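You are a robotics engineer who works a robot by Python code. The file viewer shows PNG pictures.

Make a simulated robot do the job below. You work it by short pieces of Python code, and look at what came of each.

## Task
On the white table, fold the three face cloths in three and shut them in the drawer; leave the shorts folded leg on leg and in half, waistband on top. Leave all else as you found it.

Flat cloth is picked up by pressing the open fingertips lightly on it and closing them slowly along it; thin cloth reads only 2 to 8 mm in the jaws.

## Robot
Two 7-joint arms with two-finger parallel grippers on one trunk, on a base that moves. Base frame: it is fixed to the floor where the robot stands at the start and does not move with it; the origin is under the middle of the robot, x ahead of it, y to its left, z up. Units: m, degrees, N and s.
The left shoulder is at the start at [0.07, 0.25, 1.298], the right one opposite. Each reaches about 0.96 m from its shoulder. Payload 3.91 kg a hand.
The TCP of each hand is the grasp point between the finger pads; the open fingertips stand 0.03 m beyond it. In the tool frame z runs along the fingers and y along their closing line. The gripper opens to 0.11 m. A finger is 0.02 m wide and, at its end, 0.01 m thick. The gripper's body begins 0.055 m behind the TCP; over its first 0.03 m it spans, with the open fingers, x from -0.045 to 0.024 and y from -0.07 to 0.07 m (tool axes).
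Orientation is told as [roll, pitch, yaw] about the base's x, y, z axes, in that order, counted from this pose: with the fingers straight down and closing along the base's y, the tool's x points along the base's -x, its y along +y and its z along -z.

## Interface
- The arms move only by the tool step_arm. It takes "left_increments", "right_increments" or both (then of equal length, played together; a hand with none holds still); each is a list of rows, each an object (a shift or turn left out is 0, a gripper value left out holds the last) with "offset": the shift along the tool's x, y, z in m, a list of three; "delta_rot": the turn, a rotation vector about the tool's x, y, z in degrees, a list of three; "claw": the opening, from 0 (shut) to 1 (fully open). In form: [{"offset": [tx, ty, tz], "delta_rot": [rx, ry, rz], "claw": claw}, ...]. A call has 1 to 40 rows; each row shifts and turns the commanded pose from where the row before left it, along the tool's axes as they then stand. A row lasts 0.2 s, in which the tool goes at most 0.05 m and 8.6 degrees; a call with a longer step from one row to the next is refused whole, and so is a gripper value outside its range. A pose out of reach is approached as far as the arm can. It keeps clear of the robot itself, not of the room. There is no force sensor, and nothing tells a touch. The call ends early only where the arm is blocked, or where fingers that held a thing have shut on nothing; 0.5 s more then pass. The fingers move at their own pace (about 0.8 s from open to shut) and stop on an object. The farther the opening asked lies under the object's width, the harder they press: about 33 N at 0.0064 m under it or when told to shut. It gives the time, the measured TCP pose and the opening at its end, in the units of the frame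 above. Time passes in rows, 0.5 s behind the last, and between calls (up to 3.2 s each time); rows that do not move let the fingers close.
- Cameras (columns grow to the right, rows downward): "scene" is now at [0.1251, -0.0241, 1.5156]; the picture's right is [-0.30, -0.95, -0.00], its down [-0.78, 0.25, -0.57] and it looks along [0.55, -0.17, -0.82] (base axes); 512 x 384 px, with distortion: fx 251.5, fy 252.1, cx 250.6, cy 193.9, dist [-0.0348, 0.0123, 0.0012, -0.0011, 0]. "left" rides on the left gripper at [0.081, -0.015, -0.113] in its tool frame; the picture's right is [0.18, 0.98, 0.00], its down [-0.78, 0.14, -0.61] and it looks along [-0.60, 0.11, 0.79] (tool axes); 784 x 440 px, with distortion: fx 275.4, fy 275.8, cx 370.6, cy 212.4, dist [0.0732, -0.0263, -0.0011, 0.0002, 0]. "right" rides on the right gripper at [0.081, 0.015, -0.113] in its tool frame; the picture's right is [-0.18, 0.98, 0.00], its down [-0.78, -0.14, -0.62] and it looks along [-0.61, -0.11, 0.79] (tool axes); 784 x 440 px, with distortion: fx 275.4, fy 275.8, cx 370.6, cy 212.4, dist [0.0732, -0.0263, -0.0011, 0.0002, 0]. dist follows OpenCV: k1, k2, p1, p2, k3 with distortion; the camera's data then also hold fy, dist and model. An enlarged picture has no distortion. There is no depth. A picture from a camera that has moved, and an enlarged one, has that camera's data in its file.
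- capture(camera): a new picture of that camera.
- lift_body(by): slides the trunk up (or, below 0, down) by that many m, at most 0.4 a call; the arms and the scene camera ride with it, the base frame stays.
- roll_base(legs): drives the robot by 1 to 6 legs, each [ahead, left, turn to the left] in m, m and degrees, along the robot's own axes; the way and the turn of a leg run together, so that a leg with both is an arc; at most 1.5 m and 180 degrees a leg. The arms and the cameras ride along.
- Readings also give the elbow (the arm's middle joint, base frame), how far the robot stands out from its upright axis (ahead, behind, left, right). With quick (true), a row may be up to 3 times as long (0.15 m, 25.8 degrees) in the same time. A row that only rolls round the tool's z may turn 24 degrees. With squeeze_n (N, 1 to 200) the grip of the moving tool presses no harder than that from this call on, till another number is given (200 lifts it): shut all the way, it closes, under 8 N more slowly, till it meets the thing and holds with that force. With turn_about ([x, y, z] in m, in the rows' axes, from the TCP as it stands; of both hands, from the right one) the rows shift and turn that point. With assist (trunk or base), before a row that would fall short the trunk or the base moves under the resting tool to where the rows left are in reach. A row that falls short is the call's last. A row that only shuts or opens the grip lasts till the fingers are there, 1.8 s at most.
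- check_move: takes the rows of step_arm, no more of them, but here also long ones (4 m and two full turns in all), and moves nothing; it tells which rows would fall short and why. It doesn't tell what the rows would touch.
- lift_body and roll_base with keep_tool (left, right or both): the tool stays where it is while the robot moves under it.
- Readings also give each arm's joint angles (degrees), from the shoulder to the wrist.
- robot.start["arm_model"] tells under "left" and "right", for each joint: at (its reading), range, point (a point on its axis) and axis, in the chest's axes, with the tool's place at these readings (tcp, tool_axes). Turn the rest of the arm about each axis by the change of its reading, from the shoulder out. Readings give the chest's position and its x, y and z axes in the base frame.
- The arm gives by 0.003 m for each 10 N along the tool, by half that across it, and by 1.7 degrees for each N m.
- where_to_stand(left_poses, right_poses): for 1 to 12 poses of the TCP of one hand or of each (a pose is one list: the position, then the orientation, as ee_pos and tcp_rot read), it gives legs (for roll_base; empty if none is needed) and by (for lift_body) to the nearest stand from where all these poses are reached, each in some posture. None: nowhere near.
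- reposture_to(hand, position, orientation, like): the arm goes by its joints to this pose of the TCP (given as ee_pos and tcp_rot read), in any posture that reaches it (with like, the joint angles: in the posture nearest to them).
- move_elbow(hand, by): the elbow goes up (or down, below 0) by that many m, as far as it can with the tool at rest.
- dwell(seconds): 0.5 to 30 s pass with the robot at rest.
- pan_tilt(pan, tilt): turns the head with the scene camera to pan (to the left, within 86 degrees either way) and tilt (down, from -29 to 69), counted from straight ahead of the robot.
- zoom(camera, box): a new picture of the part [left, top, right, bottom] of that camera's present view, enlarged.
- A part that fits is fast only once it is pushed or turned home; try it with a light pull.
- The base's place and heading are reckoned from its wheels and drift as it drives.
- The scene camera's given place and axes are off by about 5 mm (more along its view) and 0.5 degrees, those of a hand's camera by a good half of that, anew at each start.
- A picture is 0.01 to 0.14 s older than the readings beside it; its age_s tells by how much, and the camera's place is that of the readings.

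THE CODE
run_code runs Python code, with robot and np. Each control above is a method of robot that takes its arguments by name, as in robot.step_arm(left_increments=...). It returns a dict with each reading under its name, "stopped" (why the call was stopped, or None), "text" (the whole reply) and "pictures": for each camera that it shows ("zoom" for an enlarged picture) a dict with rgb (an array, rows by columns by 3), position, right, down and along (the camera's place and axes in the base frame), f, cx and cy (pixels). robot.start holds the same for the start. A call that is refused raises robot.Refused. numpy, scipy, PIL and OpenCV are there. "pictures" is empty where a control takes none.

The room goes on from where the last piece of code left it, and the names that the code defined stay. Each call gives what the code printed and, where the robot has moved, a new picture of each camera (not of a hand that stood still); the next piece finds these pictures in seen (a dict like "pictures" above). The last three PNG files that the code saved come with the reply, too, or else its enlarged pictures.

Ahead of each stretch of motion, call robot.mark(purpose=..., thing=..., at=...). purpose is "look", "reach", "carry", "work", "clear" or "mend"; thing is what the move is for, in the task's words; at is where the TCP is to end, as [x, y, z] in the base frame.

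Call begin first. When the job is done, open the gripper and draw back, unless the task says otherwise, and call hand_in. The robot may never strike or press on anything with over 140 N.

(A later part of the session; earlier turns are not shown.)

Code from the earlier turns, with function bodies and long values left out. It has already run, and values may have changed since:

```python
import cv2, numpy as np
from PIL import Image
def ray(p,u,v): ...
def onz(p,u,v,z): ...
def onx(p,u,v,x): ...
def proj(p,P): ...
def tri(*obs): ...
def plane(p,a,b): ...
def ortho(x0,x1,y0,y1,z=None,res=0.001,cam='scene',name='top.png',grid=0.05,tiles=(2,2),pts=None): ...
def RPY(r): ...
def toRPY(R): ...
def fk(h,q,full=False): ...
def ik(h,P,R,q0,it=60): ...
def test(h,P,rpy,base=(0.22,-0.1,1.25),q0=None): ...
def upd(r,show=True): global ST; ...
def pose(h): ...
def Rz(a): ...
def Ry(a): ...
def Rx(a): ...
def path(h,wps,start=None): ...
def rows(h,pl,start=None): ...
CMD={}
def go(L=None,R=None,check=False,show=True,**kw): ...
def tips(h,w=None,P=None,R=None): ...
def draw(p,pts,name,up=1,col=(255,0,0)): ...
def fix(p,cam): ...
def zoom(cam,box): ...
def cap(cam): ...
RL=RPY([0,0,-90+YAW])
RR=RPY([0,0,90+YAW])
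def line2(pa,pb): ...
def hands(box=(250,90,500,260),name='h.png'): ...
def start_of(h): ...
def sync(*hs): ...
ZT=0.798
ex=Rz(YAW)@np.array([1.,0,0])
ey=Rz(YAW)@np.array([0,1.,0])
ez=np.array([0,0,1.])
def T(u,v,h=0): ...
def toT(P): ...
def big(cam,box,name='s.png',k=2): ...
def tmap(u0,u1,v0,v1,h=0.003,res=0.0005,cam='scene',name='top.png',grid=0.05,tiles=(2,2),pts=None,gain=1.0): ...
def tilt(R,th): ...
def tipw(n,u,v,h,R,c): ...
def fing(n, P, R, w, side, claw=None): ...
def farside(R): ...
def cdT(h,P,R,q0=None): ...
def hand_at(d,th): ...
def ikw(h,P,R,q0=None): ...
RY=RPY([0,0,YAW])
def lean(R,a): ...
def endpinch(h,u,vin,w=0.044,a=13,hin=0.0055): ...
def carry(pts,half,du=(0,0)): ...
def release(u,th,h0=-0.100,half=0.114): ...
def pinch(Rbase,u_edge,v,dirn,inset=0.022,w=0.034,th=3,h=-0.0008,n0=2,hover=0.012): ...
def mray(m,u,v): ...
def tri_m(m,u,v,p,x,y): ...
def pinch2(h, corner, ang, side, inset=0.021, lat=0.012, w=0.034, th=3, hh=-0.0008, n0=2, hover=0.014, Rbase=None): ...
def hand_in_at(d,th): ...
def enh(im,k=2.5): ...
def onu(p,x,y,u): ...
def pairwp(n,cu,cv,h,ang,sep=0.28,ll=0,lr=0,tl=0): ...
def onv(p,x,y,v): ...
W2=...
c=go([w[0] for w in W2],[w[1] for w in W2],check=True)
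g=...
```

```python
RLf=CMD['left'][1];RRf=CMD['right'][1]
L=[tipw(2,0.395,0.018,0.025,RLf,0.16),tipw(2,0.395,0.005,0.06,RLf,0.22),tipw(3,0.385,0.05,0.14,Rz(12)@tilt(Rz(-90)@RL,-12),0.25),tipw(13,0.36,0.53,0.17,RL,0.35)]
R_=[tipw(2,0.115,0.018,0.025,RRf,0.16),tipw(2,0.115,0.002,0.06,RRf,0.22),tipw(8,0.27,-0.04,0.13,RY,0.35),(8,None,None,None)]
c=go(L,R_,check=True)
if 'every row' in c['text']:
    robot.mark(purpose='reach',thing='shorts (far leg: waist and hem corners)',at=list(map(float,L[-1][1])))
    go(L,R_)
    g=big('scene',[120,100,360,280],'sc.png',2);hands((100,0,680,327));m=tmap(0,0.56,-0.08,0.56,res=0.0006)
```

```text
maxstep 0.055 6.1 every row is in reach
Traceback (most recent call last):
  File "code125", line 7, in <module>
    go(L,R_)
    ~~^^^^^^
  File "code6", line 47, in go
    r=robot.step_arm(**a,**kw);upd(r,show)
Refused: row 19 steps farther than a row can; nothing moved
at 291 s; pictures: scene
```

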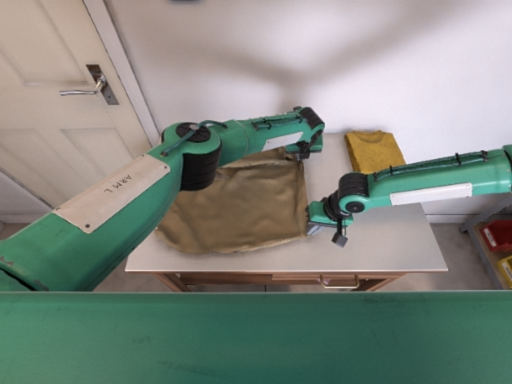

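```python
L=[tipw(2,0.395,0.018,0.025,RLf,0.16),tipw(2,0.395,0.005,0.06,RLf,0.22),tipw(3,0.385,0.06,0.13,Rz(12)@tilt(Rz(-90)@RL,-12),0.25),tipw(9,0.37,0.42,0.17,Rz(-20)@RL,0.33),tipw(4,0.36,0.53,0.17,RL,0.35)]
c=go(L,R_,check=True)
if 'every row' in c['text']:
    robot.mark(purpose='reach',thing='shorts (far leg: waist and hem corners)',at=list(map(float,L[-1][1])))
    go(L,R_)
    g=big('scene',[120,100,360,280],'sc.png',2);hands((100,0,680,327));m=tmap(0,0.56,-0.08,0.56,res=0.0006)
```

```text
maxstep 0.047 6.6 every row is in reach
stopped: None | t 295.5
  left [1.0601, 0.4056, 0.9974] [0.1, 0.0, -93.8] w 0.0371 q [87.6, 44.8, -101.9, 79.9, 90.5, -76.0, -55.2]
  right [0.9334, -0.1582, 0.9584] [0.4, -0.2, -3.6] w 0.0391 q [94.6, 43.0, -118.2, 99.5, 89.0, -64.1, 56.3]
  err left [-0.0005 -0.0007 -0.0006]
  err right [-0.0016 -0.0013  0.0004]
at 296 s; pictures: scene, right, left, sc.png, h.png, top.png
```

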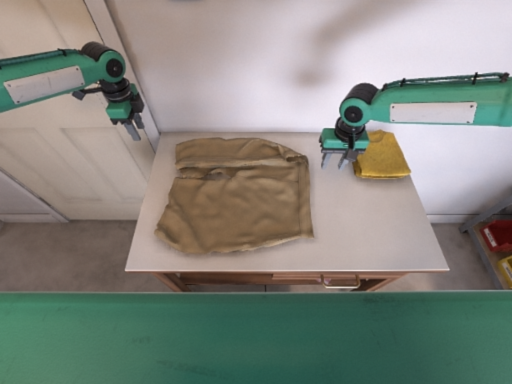

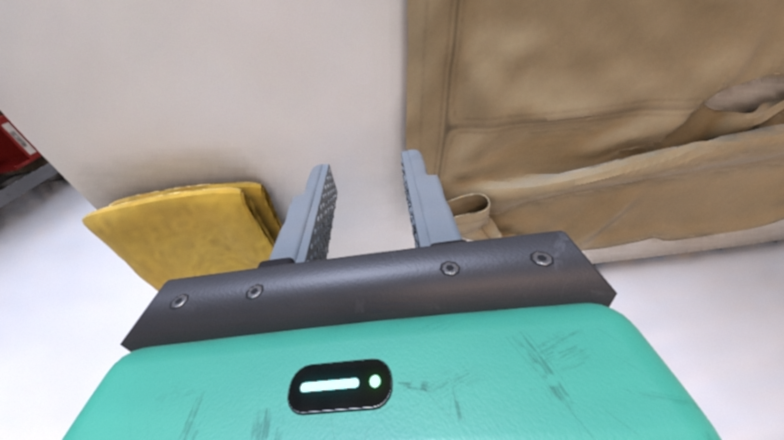

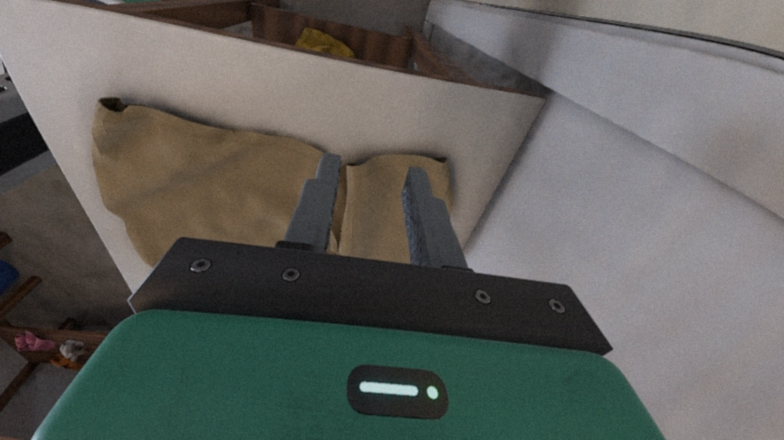

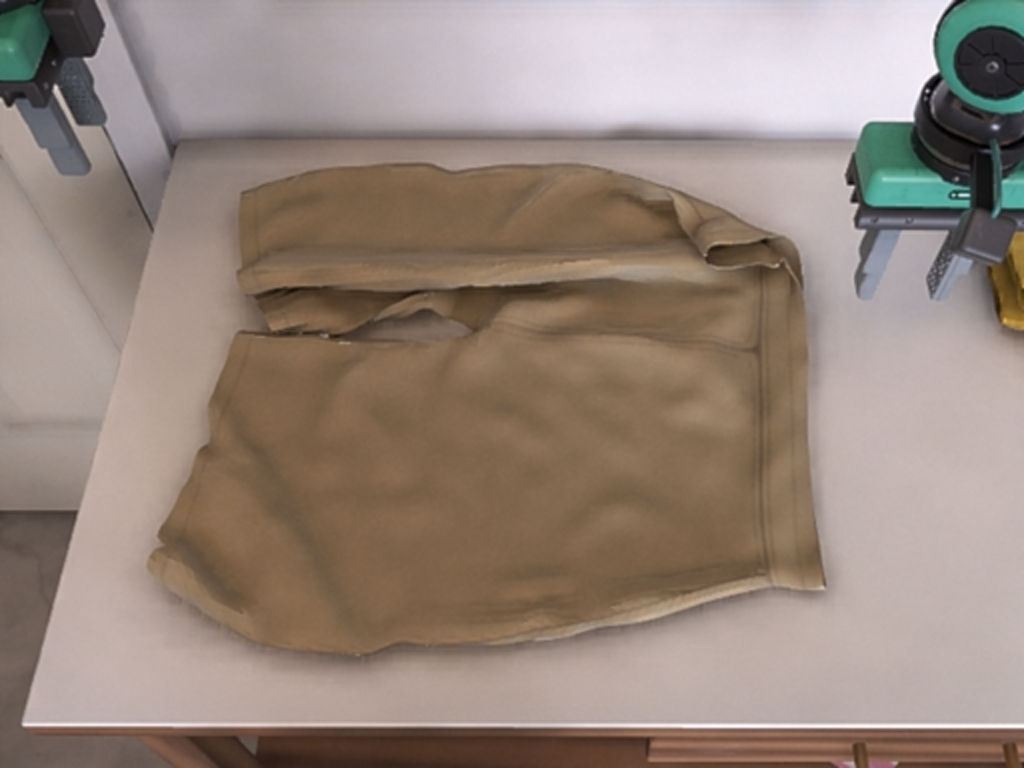

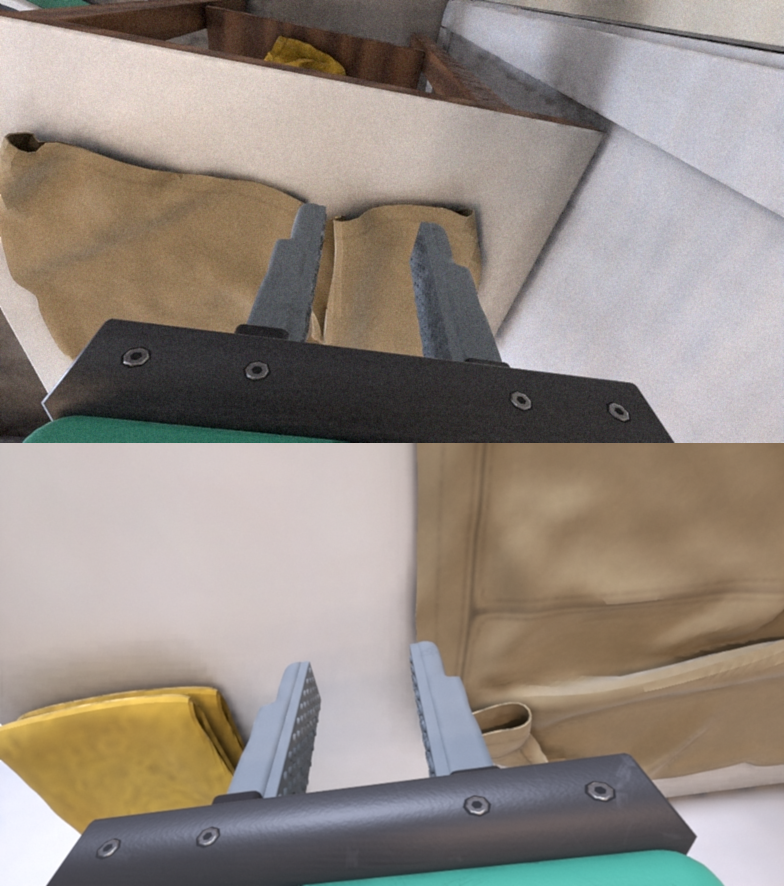

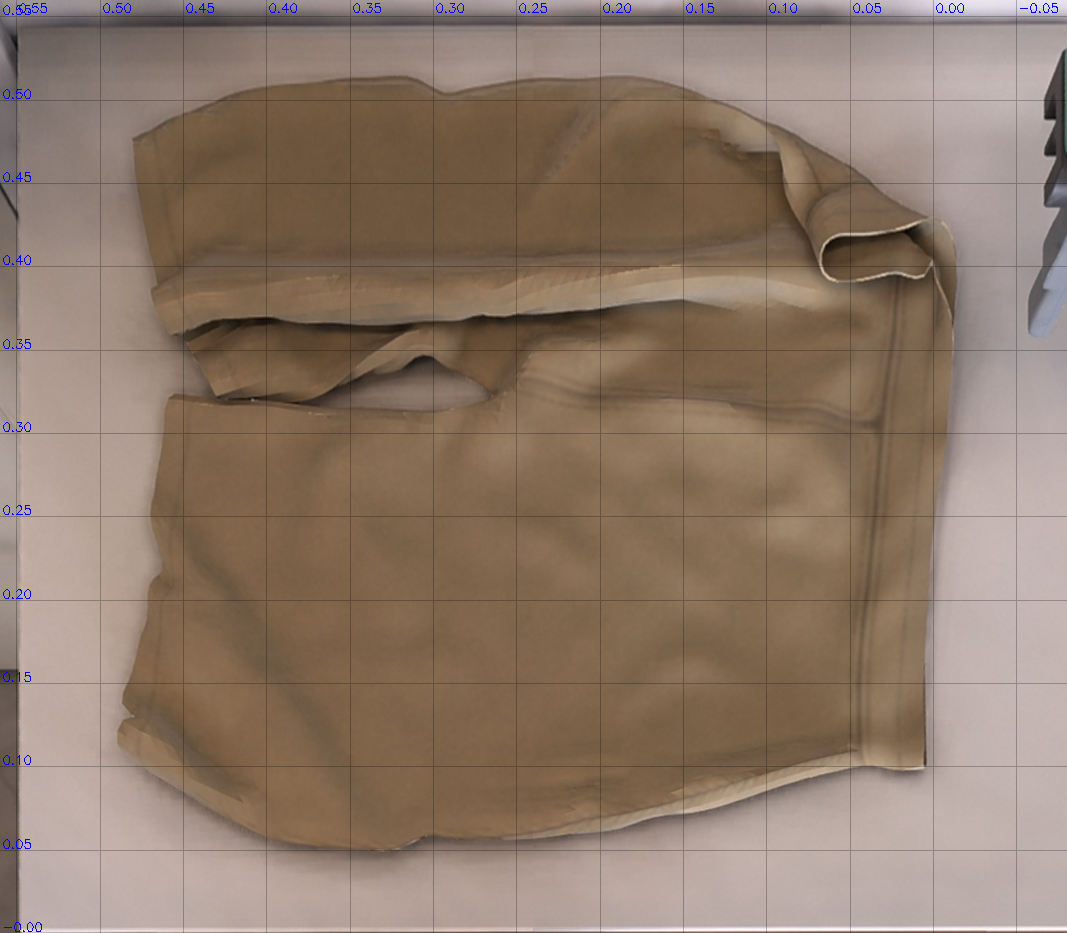

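```python
s1=big('scene',[270,135,320,172],'sc.png',2)
s2=big('scene',[145,205,215,260],'sc2.png',2)
a=zoom('left',[70,80,190,190]);b=zoom('left',[400,130,480,200]);r1=zoom('right',[430,170,530,250])
Image.fromarray(np.vstack([np.clip(a['rgb']*1.5,0,255).astype(np.uint8),np.clip(b['rgb']*1.5,0,255).astype(np.uint8),r1['rgb']])).save('h.png');print(a['rgb'].shape,b['rgb'].shape,r1['rgb'].shape)
```

```text
(443, 784, 3) (443, 784, 3) (443, 784, 3)
at 296 s; pictures: sc.png, sc2.png, h.png
```

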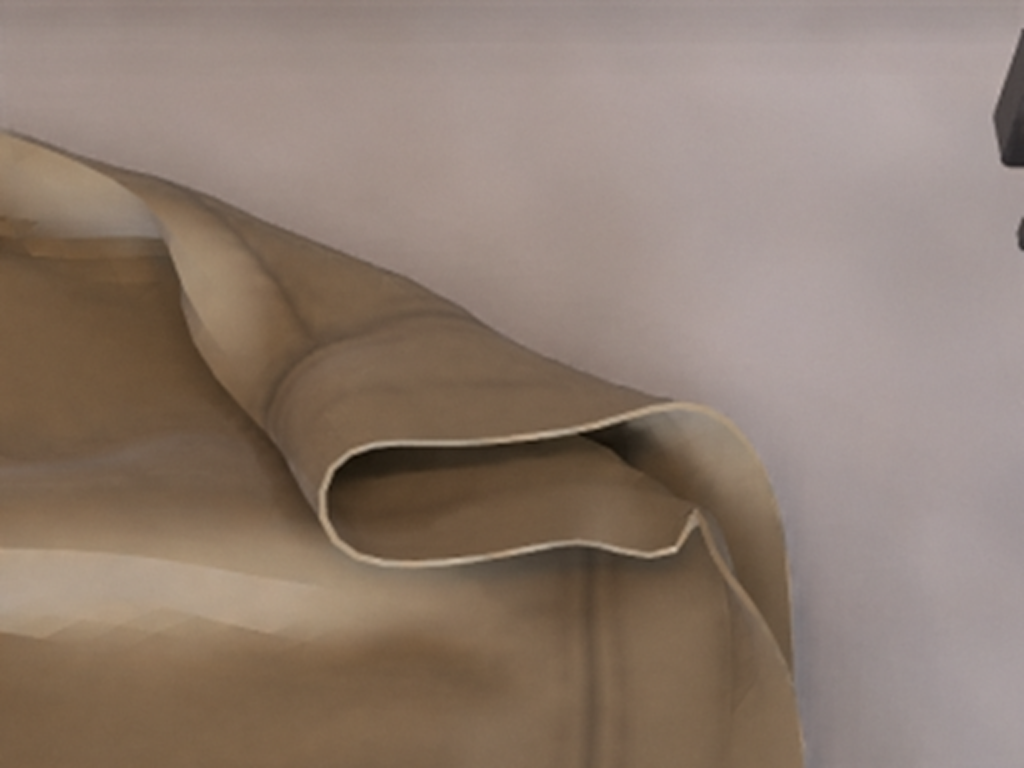

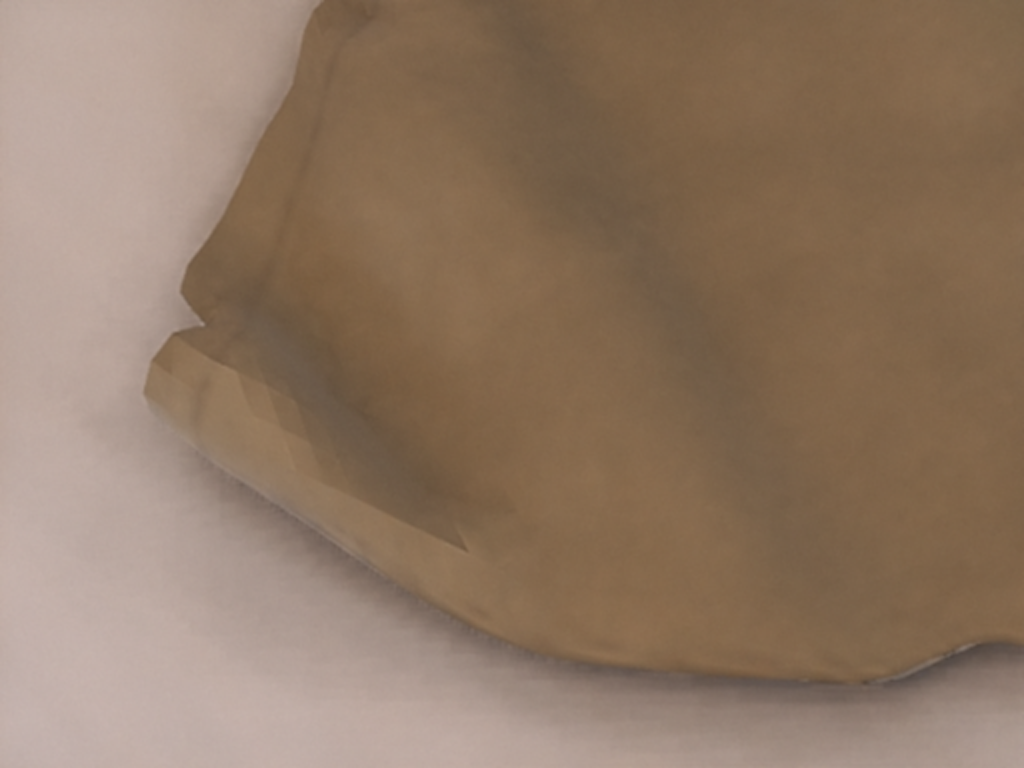

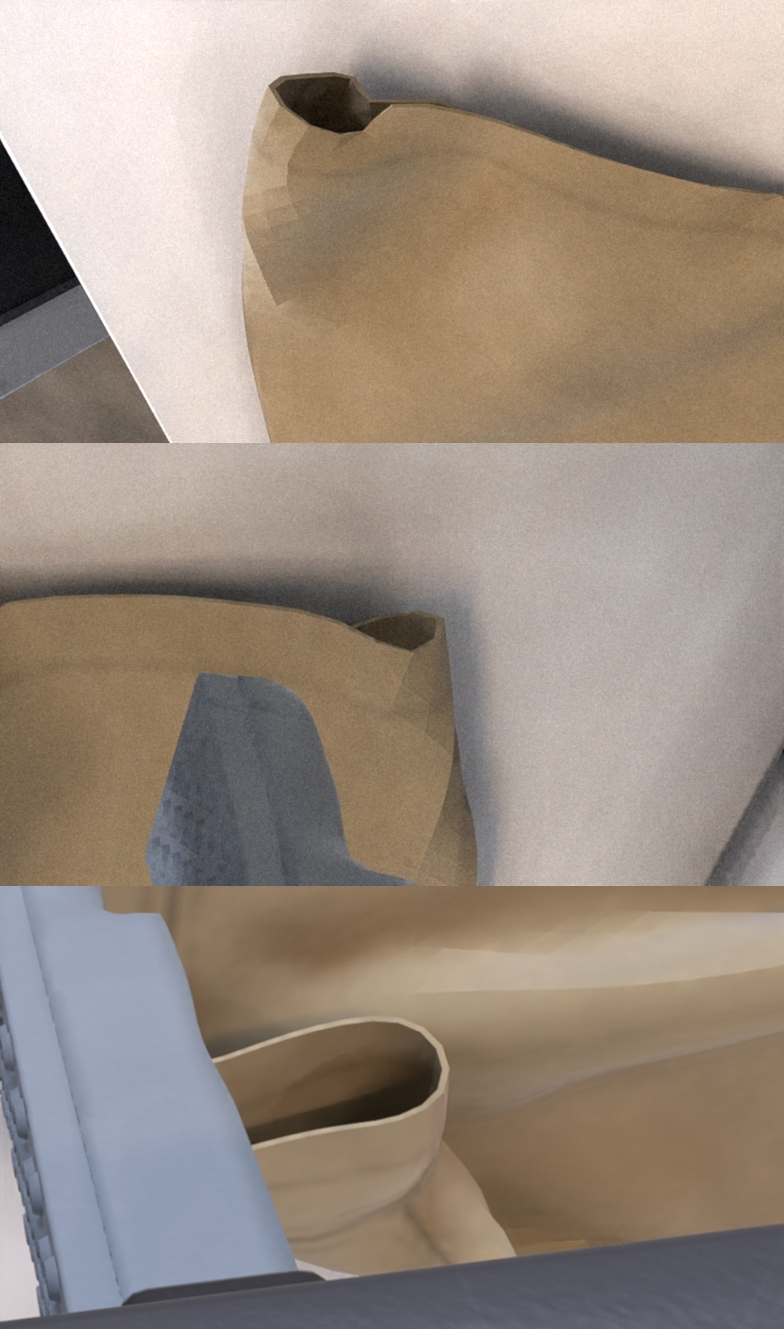

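```python
X,e=tri((s1,322,505),(r1,446,189));print('tip',toT(X).round(4),np.round(e,4))
print(toT(s1['position']),toT(r1['position']))
def curve_tri(p1,c1,p2,c2):
    c2=np.array(c2,float);t=np.linspace(0,len(c2)-1,300);c2i=np.stack([np.interp(t,np.arange(len(c2)),c2[:,k]) for k in(0,1)],1)
    for x,y in c1:
        best=min(((max(tri((p1,x,y),(p2,*q))[1]),tuple(q)) for q in c2i))
        X,e=tri((p1,x,y),(p2,*best[1]));print((x,y),np.round(best[1]),toT(X).round(4),np.round(e,4))
print('upper rim');curve_tri(s1,[(340,458),(380,444),(450,442),(520,438)],r1,[(x,y-886) for x,y in [(445,1075),(438,1092),(425,1106),(395,1118),(340,1128),(290,1137),(252,1147)]])
print('lower rim');curve_tri(s1,[(330,535),(360,558),(400,566),(460,561),(520,549)],r1,[(x,y-886) for x,y in [(445,1075),(440,1048),(420,1027),(385,1019),(350,1021),(300,1033),(255,1049),(213,1061)]])
print('seam/band');X,e=tri((s1,310,345),(r1,400,1203-886));print(toT(X).round(4),np.round(e,4))
s3=big('scene',[160,130,220,175],'sc.png',2)
```

```text
tip [0.3844 0.0724 0.0309] [0.0026 0.0026]
[-0.1916  0.1969  0.709 ] [ 0.1892 -0.0241  0.2717]
upper rim
(340, 458) [439. 205.] [0.3869 0.0698 0.0365] [0. 0.]
(380, 444) [426. 219.] [0.3826 0.0644 0.045 ] [0. 0.]
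(450, 442) [425. 220.] [0.3664 0.0566 0.0643] [0. 0.]
(520, 438) [411. 226.] [0.3541 0.0486 0.0796] [0. 0.]
lower rim
(330, 535) [418. 141.] [0.3816 0.0702 0.0222] [0. 0.]
(360, 558) [322. 142.] [ 0.3999  0.0599 -0.006 ] [0. 0.]
(400, 566) [301. 147.] [ 0.3956  0.0538 -0.0014] [0.001 0.001]
(460, 561) [301. 147.] [0.3791 0.0476 0.0201] [0.0011 0.0011]
(520, 549) [301. 147.] [0.3639 0.0417 0.041 ] [0.0006 0.0006]
seam/band
[0.4283 0.07   0.0208] [0.0013 0.0013]
at 296 s; pictures: sc.png
```

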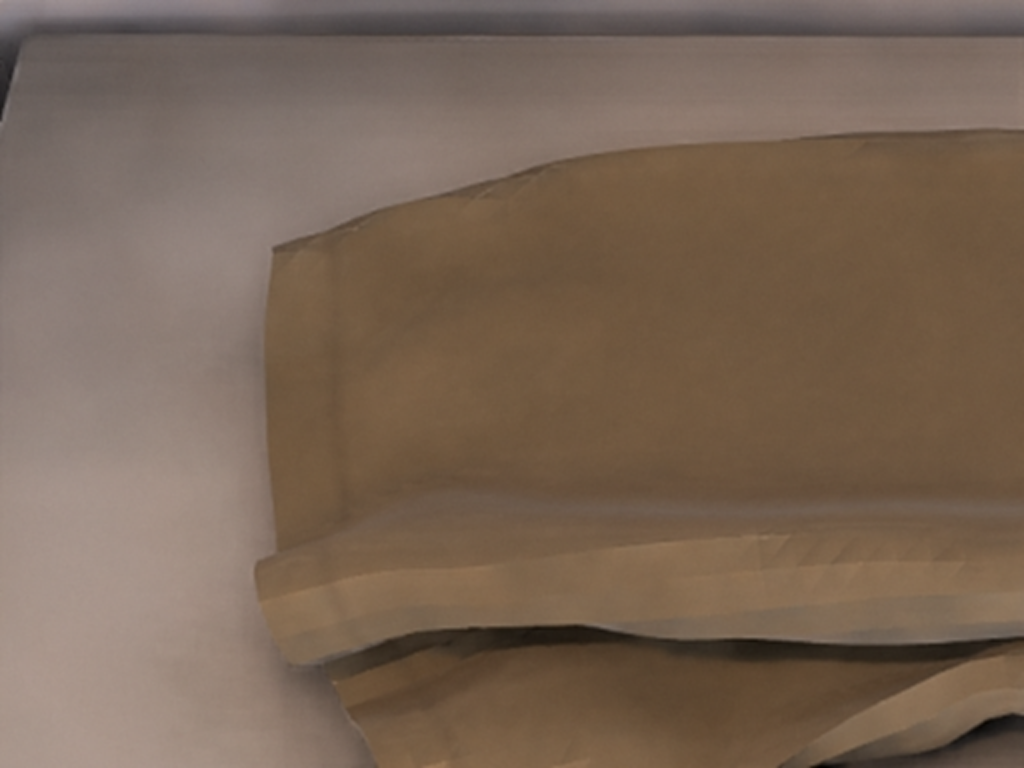

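```python
s4=big('scene',[400,170,512,260],'sc.png',2)
a4=big('left',[420,20,660,280],'h.png',1.3)
s5=big('scene',[110,60,220,160],'sc2.png',2)
```

```text
at 296 s; pictures: sc.png, h.png, sc2.png
```

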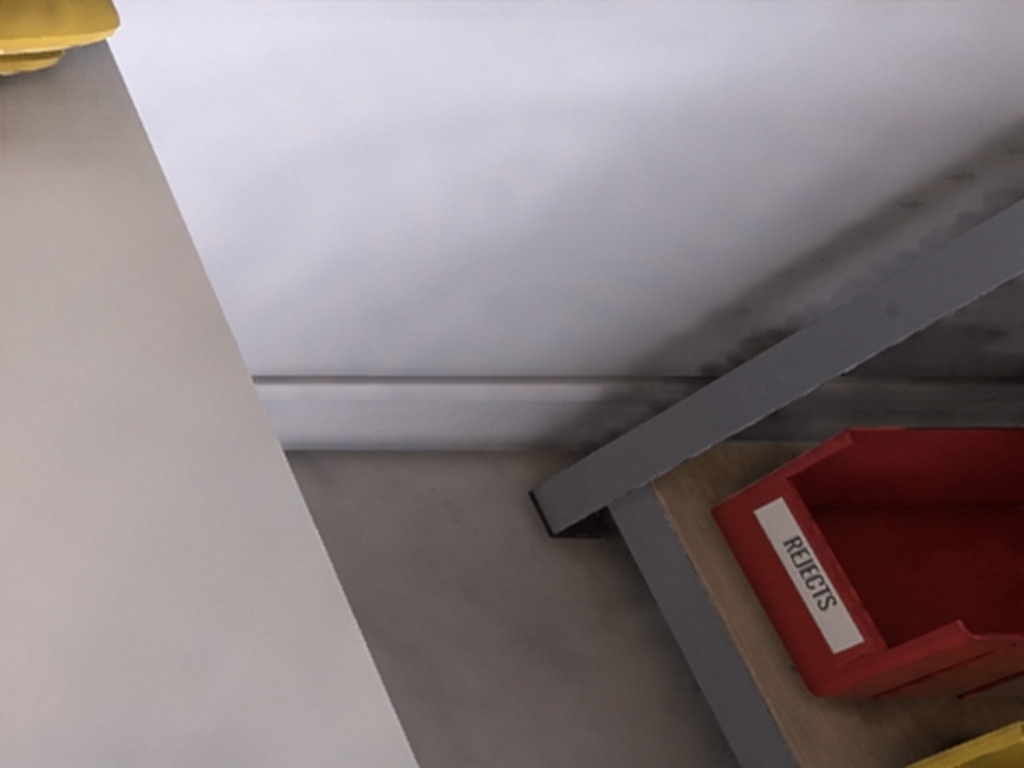

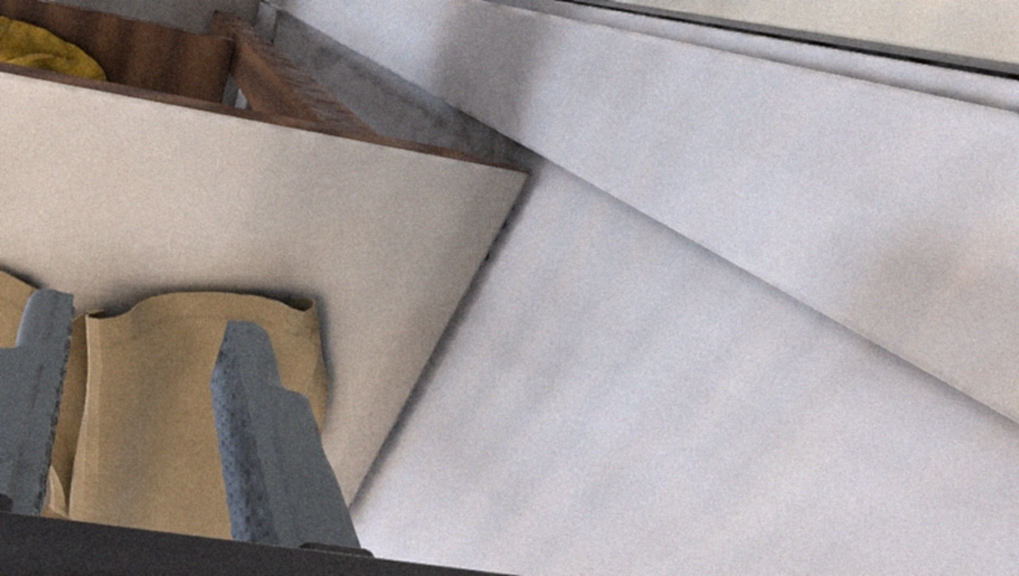

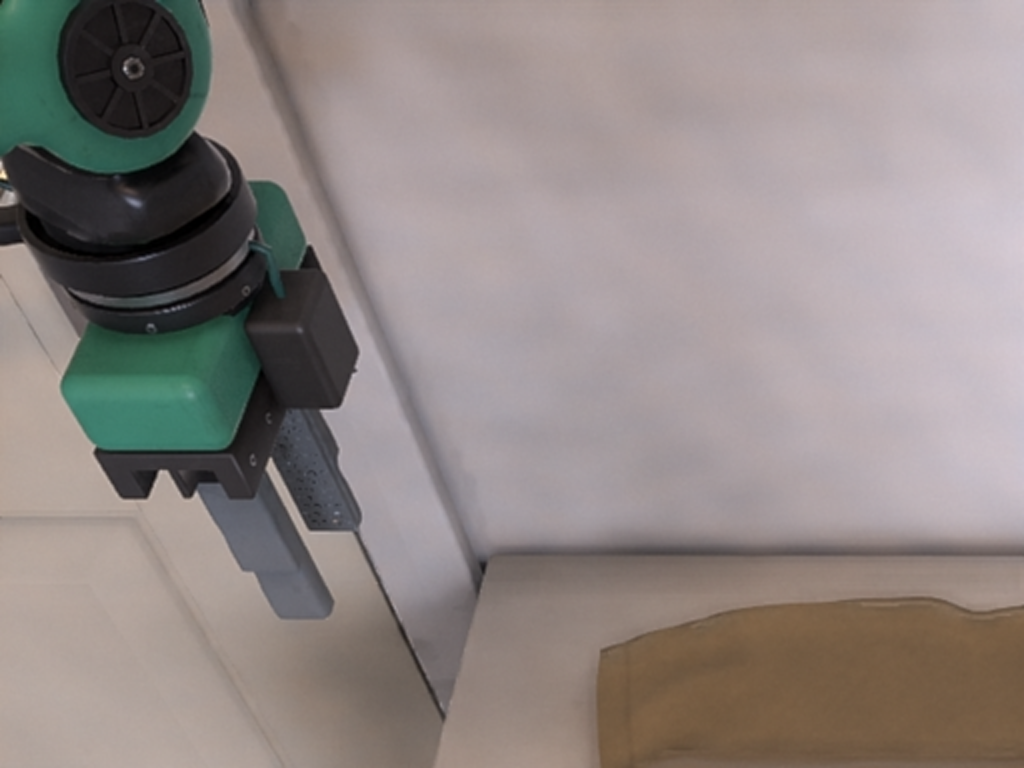

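```python
print('skirting foot',toT(onz(s4,400,450,0)).round(3))
print('table corner',toT(onz(a4,528,174,ZT)).round(3),toT(onz(s5,487,556,ZT)).round(3),toT(onz(a4,355,505,ZT)).round(3))
# door frame's vertical edge: planes from two cameras
def dirv(p,x,y): return p['along']+(x-p['cx'])/p['f']*p['right']+(y-p['cy'])/p['f']*p['down']
for (x,y) in [(545,160),(760,283),(1010,420)]:
    n=np.cross(dirv(s5,480,570),dirv(s5,250,30));d=dirv(a4,x,y);t=((s5['position']-a4['position'])@n)/(d@n);print('frame',toT(a4['position']+t*d).round(3))
X,e=tri((s3,274,248),(a4,315,300));print('hem corner',toT(X).round(4),np.round(e,4))
for xy in [(315,300),(320,345),(328,390),(325,420)]: print(xy,toT(onz(a4,*xy,ZT+0.005)).round(3),toT(onz(a4,*xy,ZT+0.012)).round(3))
for xy in [(274,248),(380,211),(480,182),(560,160),(650,147),(800,138),(980,128)]: print(xy,toT(onz(s3,*xy,ZT+0.005)).round(3),toT(onz(s3,*xy,ZT+0.012)).round(3))
```

```text
skirting foot [ 0.54  -1.109 -0.798]
table corner [0.543 0.554 0.   ] [0.546 0.552 0.   ] [0.547 0.327 0.   ]
frame [ 0.55   0.561 -0.004]
frame [0.547 0.561 0.132]
frame [0.547 0.561 0.202]
hem corner [0.4627 0.4768 0.0135] [0.0032 0.0032]
(315, 300) [0.463 0.475 0.005] [0.46  0.478 0.012]
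(320, 345) [0.475 0.449 0.005] [0.472 0.453 0.012]
(328, 390) [0.491 0.42  0.005] [0.487 0.425 0.012]
(325, 420) [0.497 0.399 0.005] [0.493 0.404 0.012]
(274, 248) [0.475 0.479 0.005] [0.468 0.476 0.012]
(380, 211) [0.486 0.457 0.005] [0.479 0.455 0.012]
(480, 182) [0.495 0.436 0.005] [0.488 0.434 0.012]
(560, 160) [0.502 0.419 0.005] [0.495 0.417 0.012]
(650, 147) [0.506 0.399 0.005] [0.499 0.397 0.012]
(800, 138) [0.509 0.365 0.005] [0.502 0.363 0.012]
(980, 128) [0.512 0.324 0.005] [0.505 0.323 0.012]
at 296 s; pictures: none, as the robot has not moved
```

```python
for xy in [(322,505),(290,470),(265,425),(215,375),(190,330)]: print(xy,toT(onz(s1,*xy,ZT+0.024)).round(3))
angL=194
din=Rz(angL)@ex
def RLt(t): return Rz(angL-180)@tilt(RL,t)
sL=1 if RLt(0)[:,1]@din>0 else -1
PL=T(0.490,0.423,0)+0.021*din
print(sL,toT(PL))
L=[fing(6,PL+0.024*ez,RLt(-16),0.036,sL)]
R_=[tipw(4,0.38,0.055,0.085,RY,0.35),tipw(2,0.402,0.070,0.055,RY,0.35)]
c=go(L,R_,check=True)
def bodymax(P,R): return max(toT(P+R@np.array([x,y,z]))[0] for x in(-0.024,0.024) for y in(-0.07,0.07) for z in(-0.055,-0.085,-0.12))
print(bodymax(*L[0][1:3]))
if 'every row' in c['text']:
    robot.mark(purpose='reach',thing='shorts (far leg: waist and hem corners)',at=list(map(float,L[-1][1])))
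    go(L,R_)
    a,b=hands((250,70,500,240));g=big('scene',[120,90,360,270],'sc.png',2)
```

```text
(322, 505) [0.387 0.071 0.024]
(290, 470) [0.395 0.076 0.024]
(265, 425) [0.405 0.08  0.024]
(215, 375) [0.417 0.088 0.024]
(190, 330) [0.427 0.092 0.024]
-1 [0.4696 0.4179 0.    ]
maxstep 0.049 3.5 every row is in reach
0.5347750007880955
stopped: None | t 297.3
  left [1.1715, 0.2888, 0.855] [15.8, 0.0, -79.7] w 0.0371 q [73.6, 19.0, -101.7, 48.1, 76.0, -56.1, -39.1]
  right [1.0725, -0.0562, 0.8838] [0.3, -0.1, -3.6] w 0.0391 q [82.2, 16.8, -113.4, 59.7, 96.6, -63.6, 43.3]
  err left [-0.0003 -0.0004 -0.0008]
  err right [-0.0011 -0.0008  0.0008]
at 297 s; pictures: scene, right, left, h.png, sc.png
```

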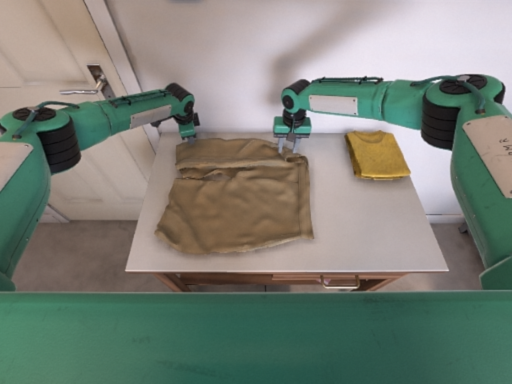

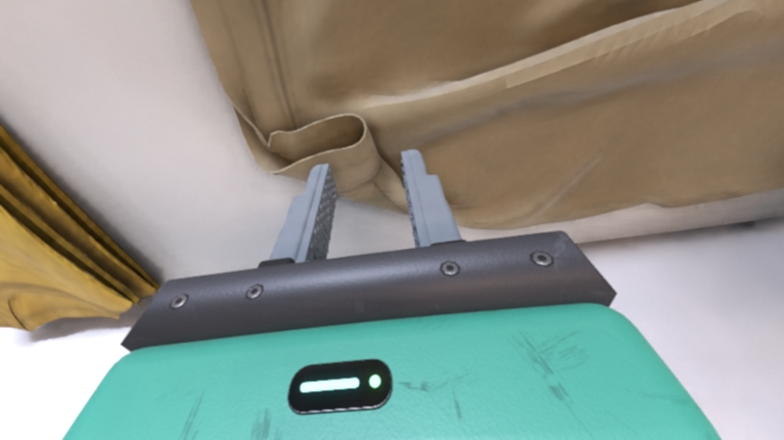

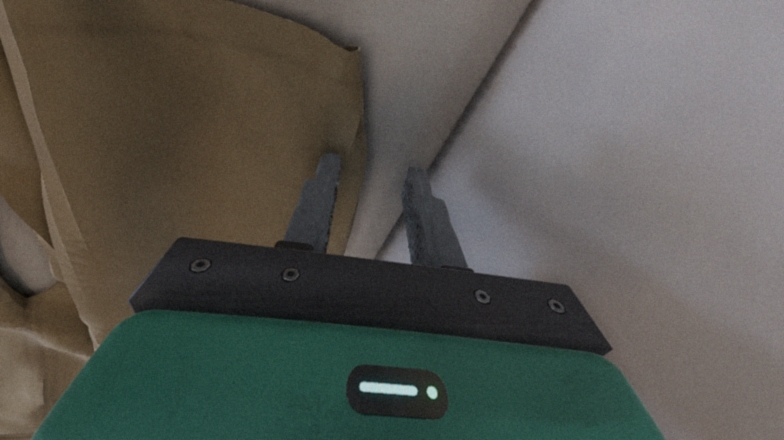

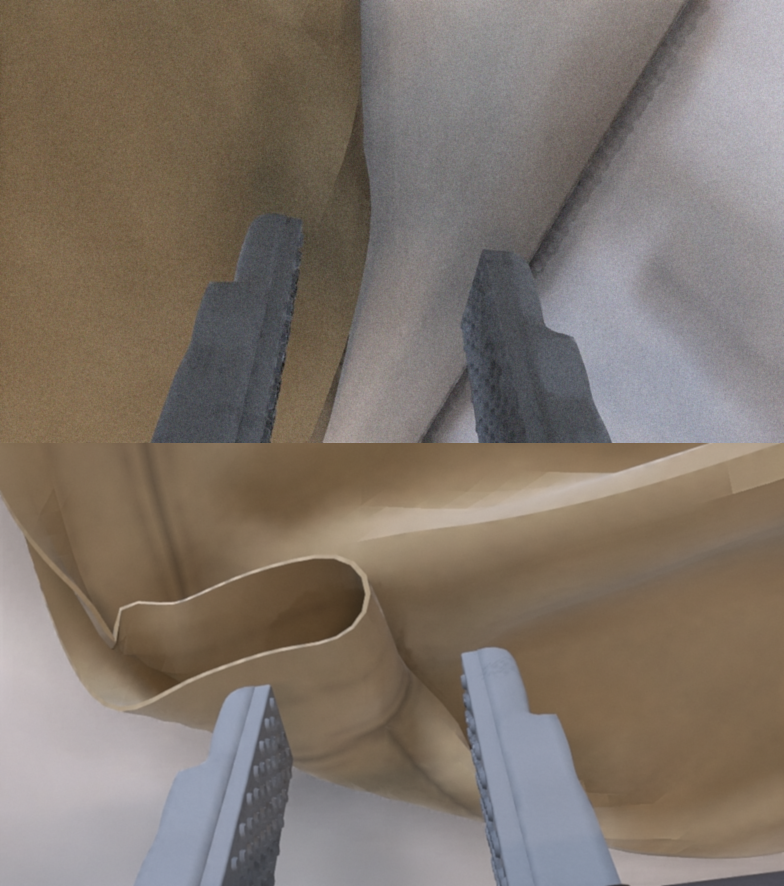

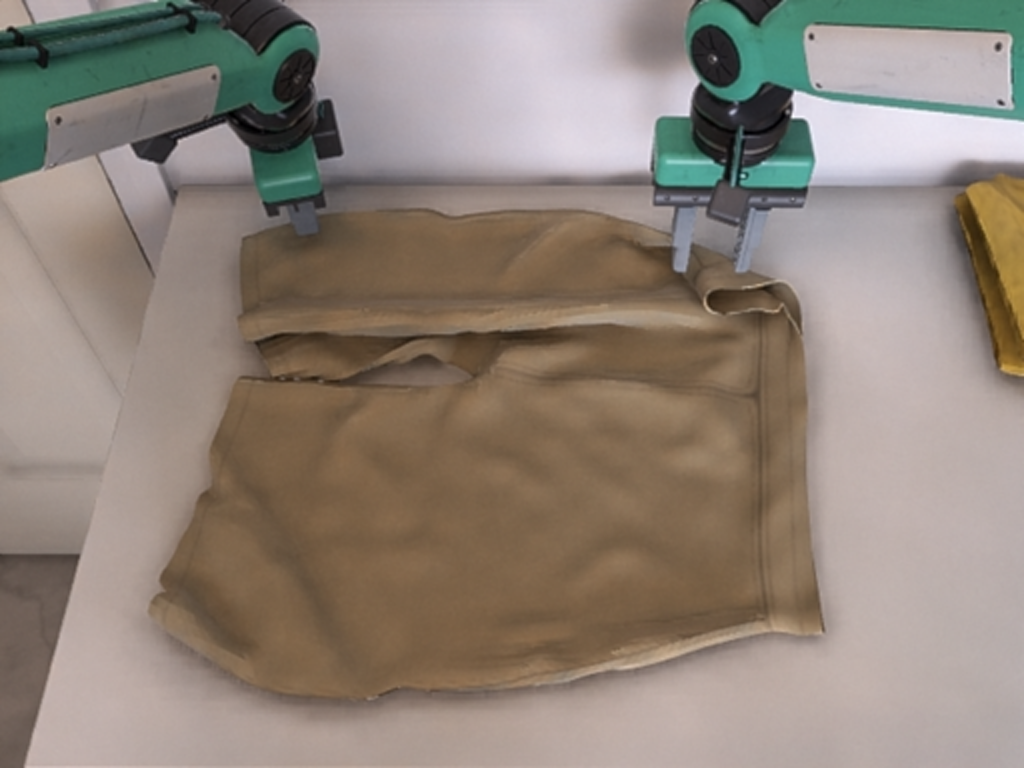

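```python
for n,o in [('tip',[(s1,322,505),(r1,446,189),(b,369,155)]),('seam',[(s1,310,345),(r1,400,317),(b,388,285)]),('kink',[(s1,697,512),(b,115,200)]),('kink2',[(s1,676,550),(b,121,166)])]:
    X,e=tri(*o);print(n,toT(X).round(4),np.round(e,4))
print('upper');curve_tri(r1,[(x,y-886) for x,y in [(425,1106),(395,1118),(340,1128),(290,1137)]],b,[(x,y-443) for x,y in [(369,598),(362,620),(345,633),(300,646),(260,655),(200,675),(150,700)]])
print('lower');curve_tri(r1,[(x,y-886) for x,y in [(420,1027),(385,1019),(350,1021),(300,1033)]],b,[(x,y-443) for x,y in [(369,595),(362,572),(345,560),(320,556),(280,562),(230,582),(180,601)]])
for xy in [(362,0),(362,90),(370,180),(368,250),(350,340)]: print(xy,toT(onz(a,*xy,ZT+0.005)).round(3),toT(onz(a,*xy,ZT+0.012)).round(3))
print(toT(b['position']))
```

```text
tip [0.3862 0.0729 0.0291] [0.003  0.0024 0.0008]
seam [0.4286 0.0704 0.0203] [0.0012 0.0015 0.0008]
kink [0.3914 0.0044 0.0171] [0. 0.]
kink2 [0.3832 0.0091 0.0165] [0.0003 0.0003]
upper
(425, 220) [349. 187.] [0.3911 0.0679 0.0354] [0. 0.]
(395, 232) [323. 196.] [0.3915 0.0617 0.0372] [0. 0.]
(340, 242) [282. 207.] [0.3927 0.0514 0.0365] [0. 0.]
(290, 251) [246. 217.] [0.394  0.042  0.0356] [0. 0.]
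lower
(420, 141) [335. 115.] [0.3758 0.0676 0.03  ] [0. 0.]
(385, 133) [367. 146.] [0.3951 0.0713 0.0004] [0. 0.]
(350, 135) [289. 118.] [0.3763 0.0562 0.0241] [0. 0.]
(300, 147) [252. 130.] [0.3778 0.0467 0.0237] [0. 0.]
(362, 0) [0.467 0.468 0.005] [0.464 0.469 0.012]
(362, 90) [0.474 0.452 0.005] [0.471 0.453 0.012]
(370, 180) [0.484 0.433 0.005] [0.481 0.435 0.012]
(368, 250) [0.491 0.415 0.005] [0.488 0.419 0.012]
(350, 340) [0.498 0.388 0.005] [0.494 0.392 0.012]
[0.3215 0.0863 0.1974]
at 297 s; pictures: none, as the robot has not moved
```

```python
PL=T(0.487,0.424,0)+0.022*din
L=[fing(2,PL-0.0005*ez,RLt(-14.5),0.034,sL),fing(2,PL-0.0008*ez,RLt(-11.5),0.024,sL),fing(4,PL+0.0002*ez,RLt(-7),0.004,sL,0),(1,None,None,0)]
print([round(bodymax(*w[1:3]),4) for w in L[:3]])
R_=[tipw(2,0.399,0.070,0.014,RY,0.34),tipw(6,0.399,0.061,0.013,RY,0),(1,None,None,0)]
c=go(L,R_,check=True)
if 'every row' in c['text']:
    go(L,R_)
    a,b=hands((250,70,500,240));g=big('scene',[120,90,360,270],'sc.png',2)
```

```text
[np.float64(0.5325), np.float64(0.533), np.float64(0.5307)]
maxstep 0.027 1.5 every row is in reach
stopped: None | t 299.3
  left [1.1593, 0.2879, 0.8287] [7.4, -0.1, -79.5] w 0.0031 q [70.8, 15.0, -99.2, 38.2, 84.0, -60.8, -49.0]
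  right [1.0694, -0.0646, 0.842] [0.4, -0.1, -3.6] w 0.0028 q [77.9, 15.9, -113.0, 55.7, 95.2, -61.2, 41.1]
  err left [ 0.0019 -0.0004  0.0005]
  err right [-0.0006 -0.0004  0.001 ]
at 299 s; pictures: scene, right, left, h.png, sc.png
```

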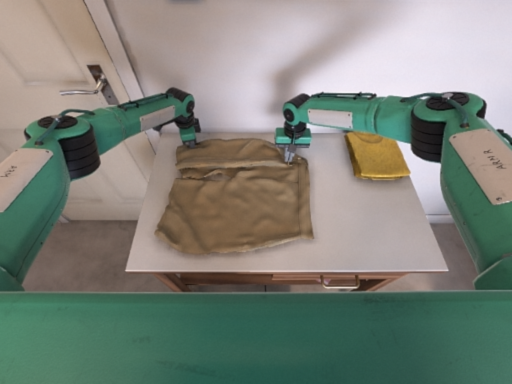

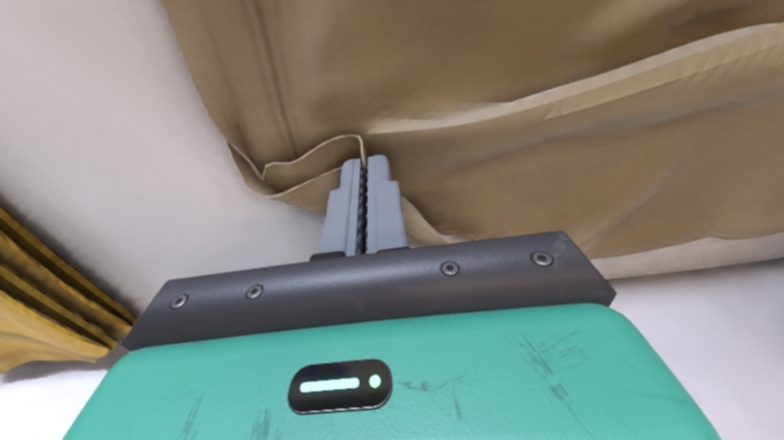

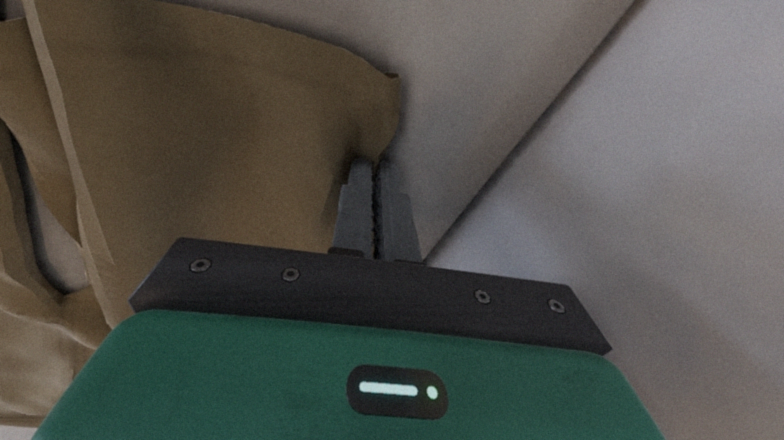

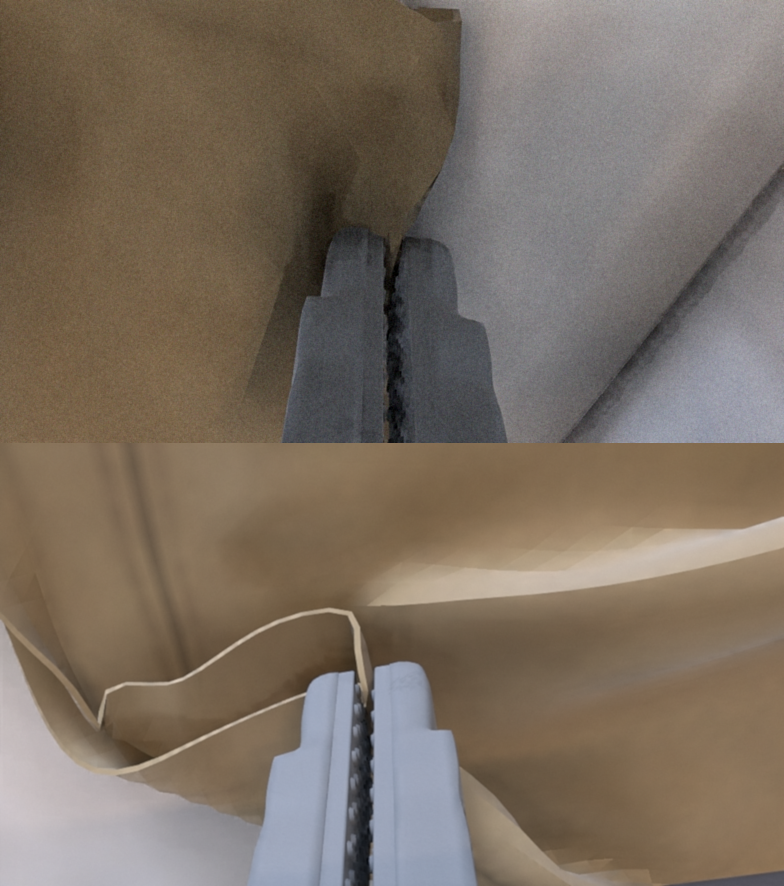

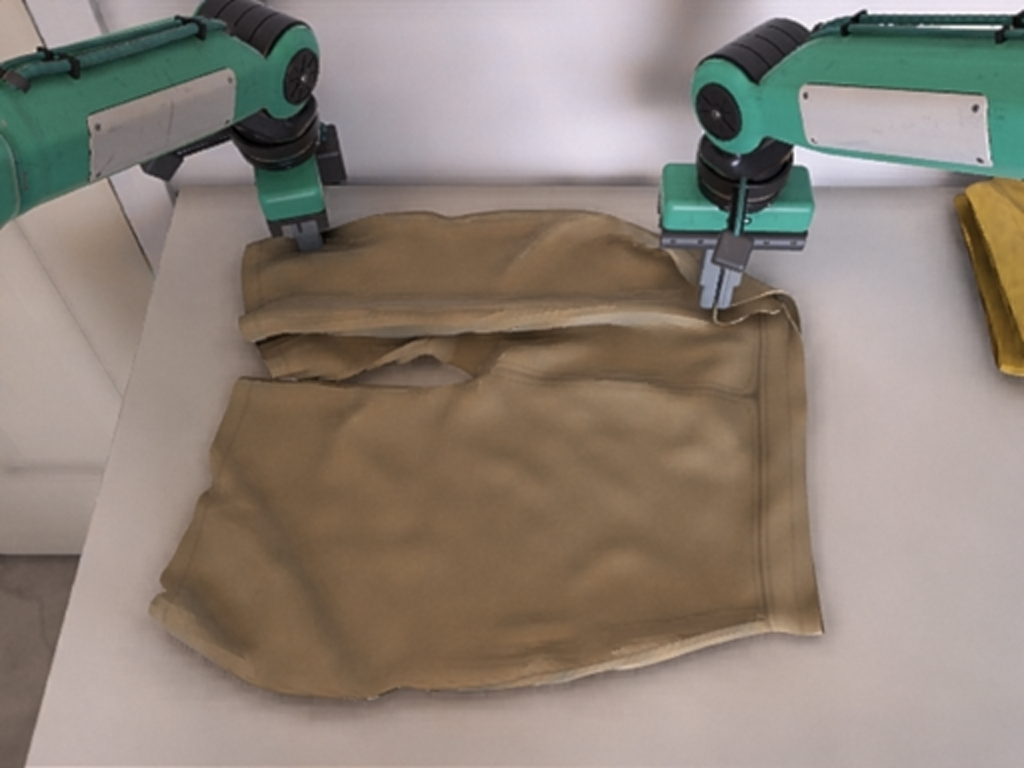

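```python
L=[tipw(3,0.462,0.420,0.07,RLt(-7),0),tipw(4,0.425,0.421,0.18,Rz(7)@tilt(RL,-5),0),tipw(5,0.335,0.422,0.24,tilt(RL,-5),0)]
R_=[tipw(3,0.403,0.048,0.07,Rz(24)@RY,0),tipw(4,0.385,0.026,0.145,Rz(56)@RY,0),tipw(5,0.315,0.018,0.185,tilt(RR,-5),0)]
c=go(L,R_,check=True)
if 'every row' in c['text']:
    robot.mark(purpose='work',thing='shorts (fold leg on leg)',at=list(map(float,T(0.095,0.42,0.05))))
    go(L,R_)
    a,b=hands((150,0,620,265));g=big('scene',[100,60,380,270],'sc.png',2)
```

```text
maxstep 0.032 8.0 every row is in reach
stopped: None | t 302.2
  left [1.025, 0.2996, 1.0672] [5.1, 0.1, -93.4] w 0.0022 q [92.5, 40.6, -99.3, 92.9, 87.2, -79.1, -37.5]
  right [0.9795, -0.1035, 1.0139] [-4.9, -0.3, 86.5] w 0.0027 q [96.3, 36.3, -112.6, 95.5, 89.1, -67.9, -30.6]
  err left [-0.0012 -0.0007 -0.0007]
  err right [-0.0014 -0.0018  0.001 ]
at 303 s; pictures: scene, right, left, h.png, sc.png
```

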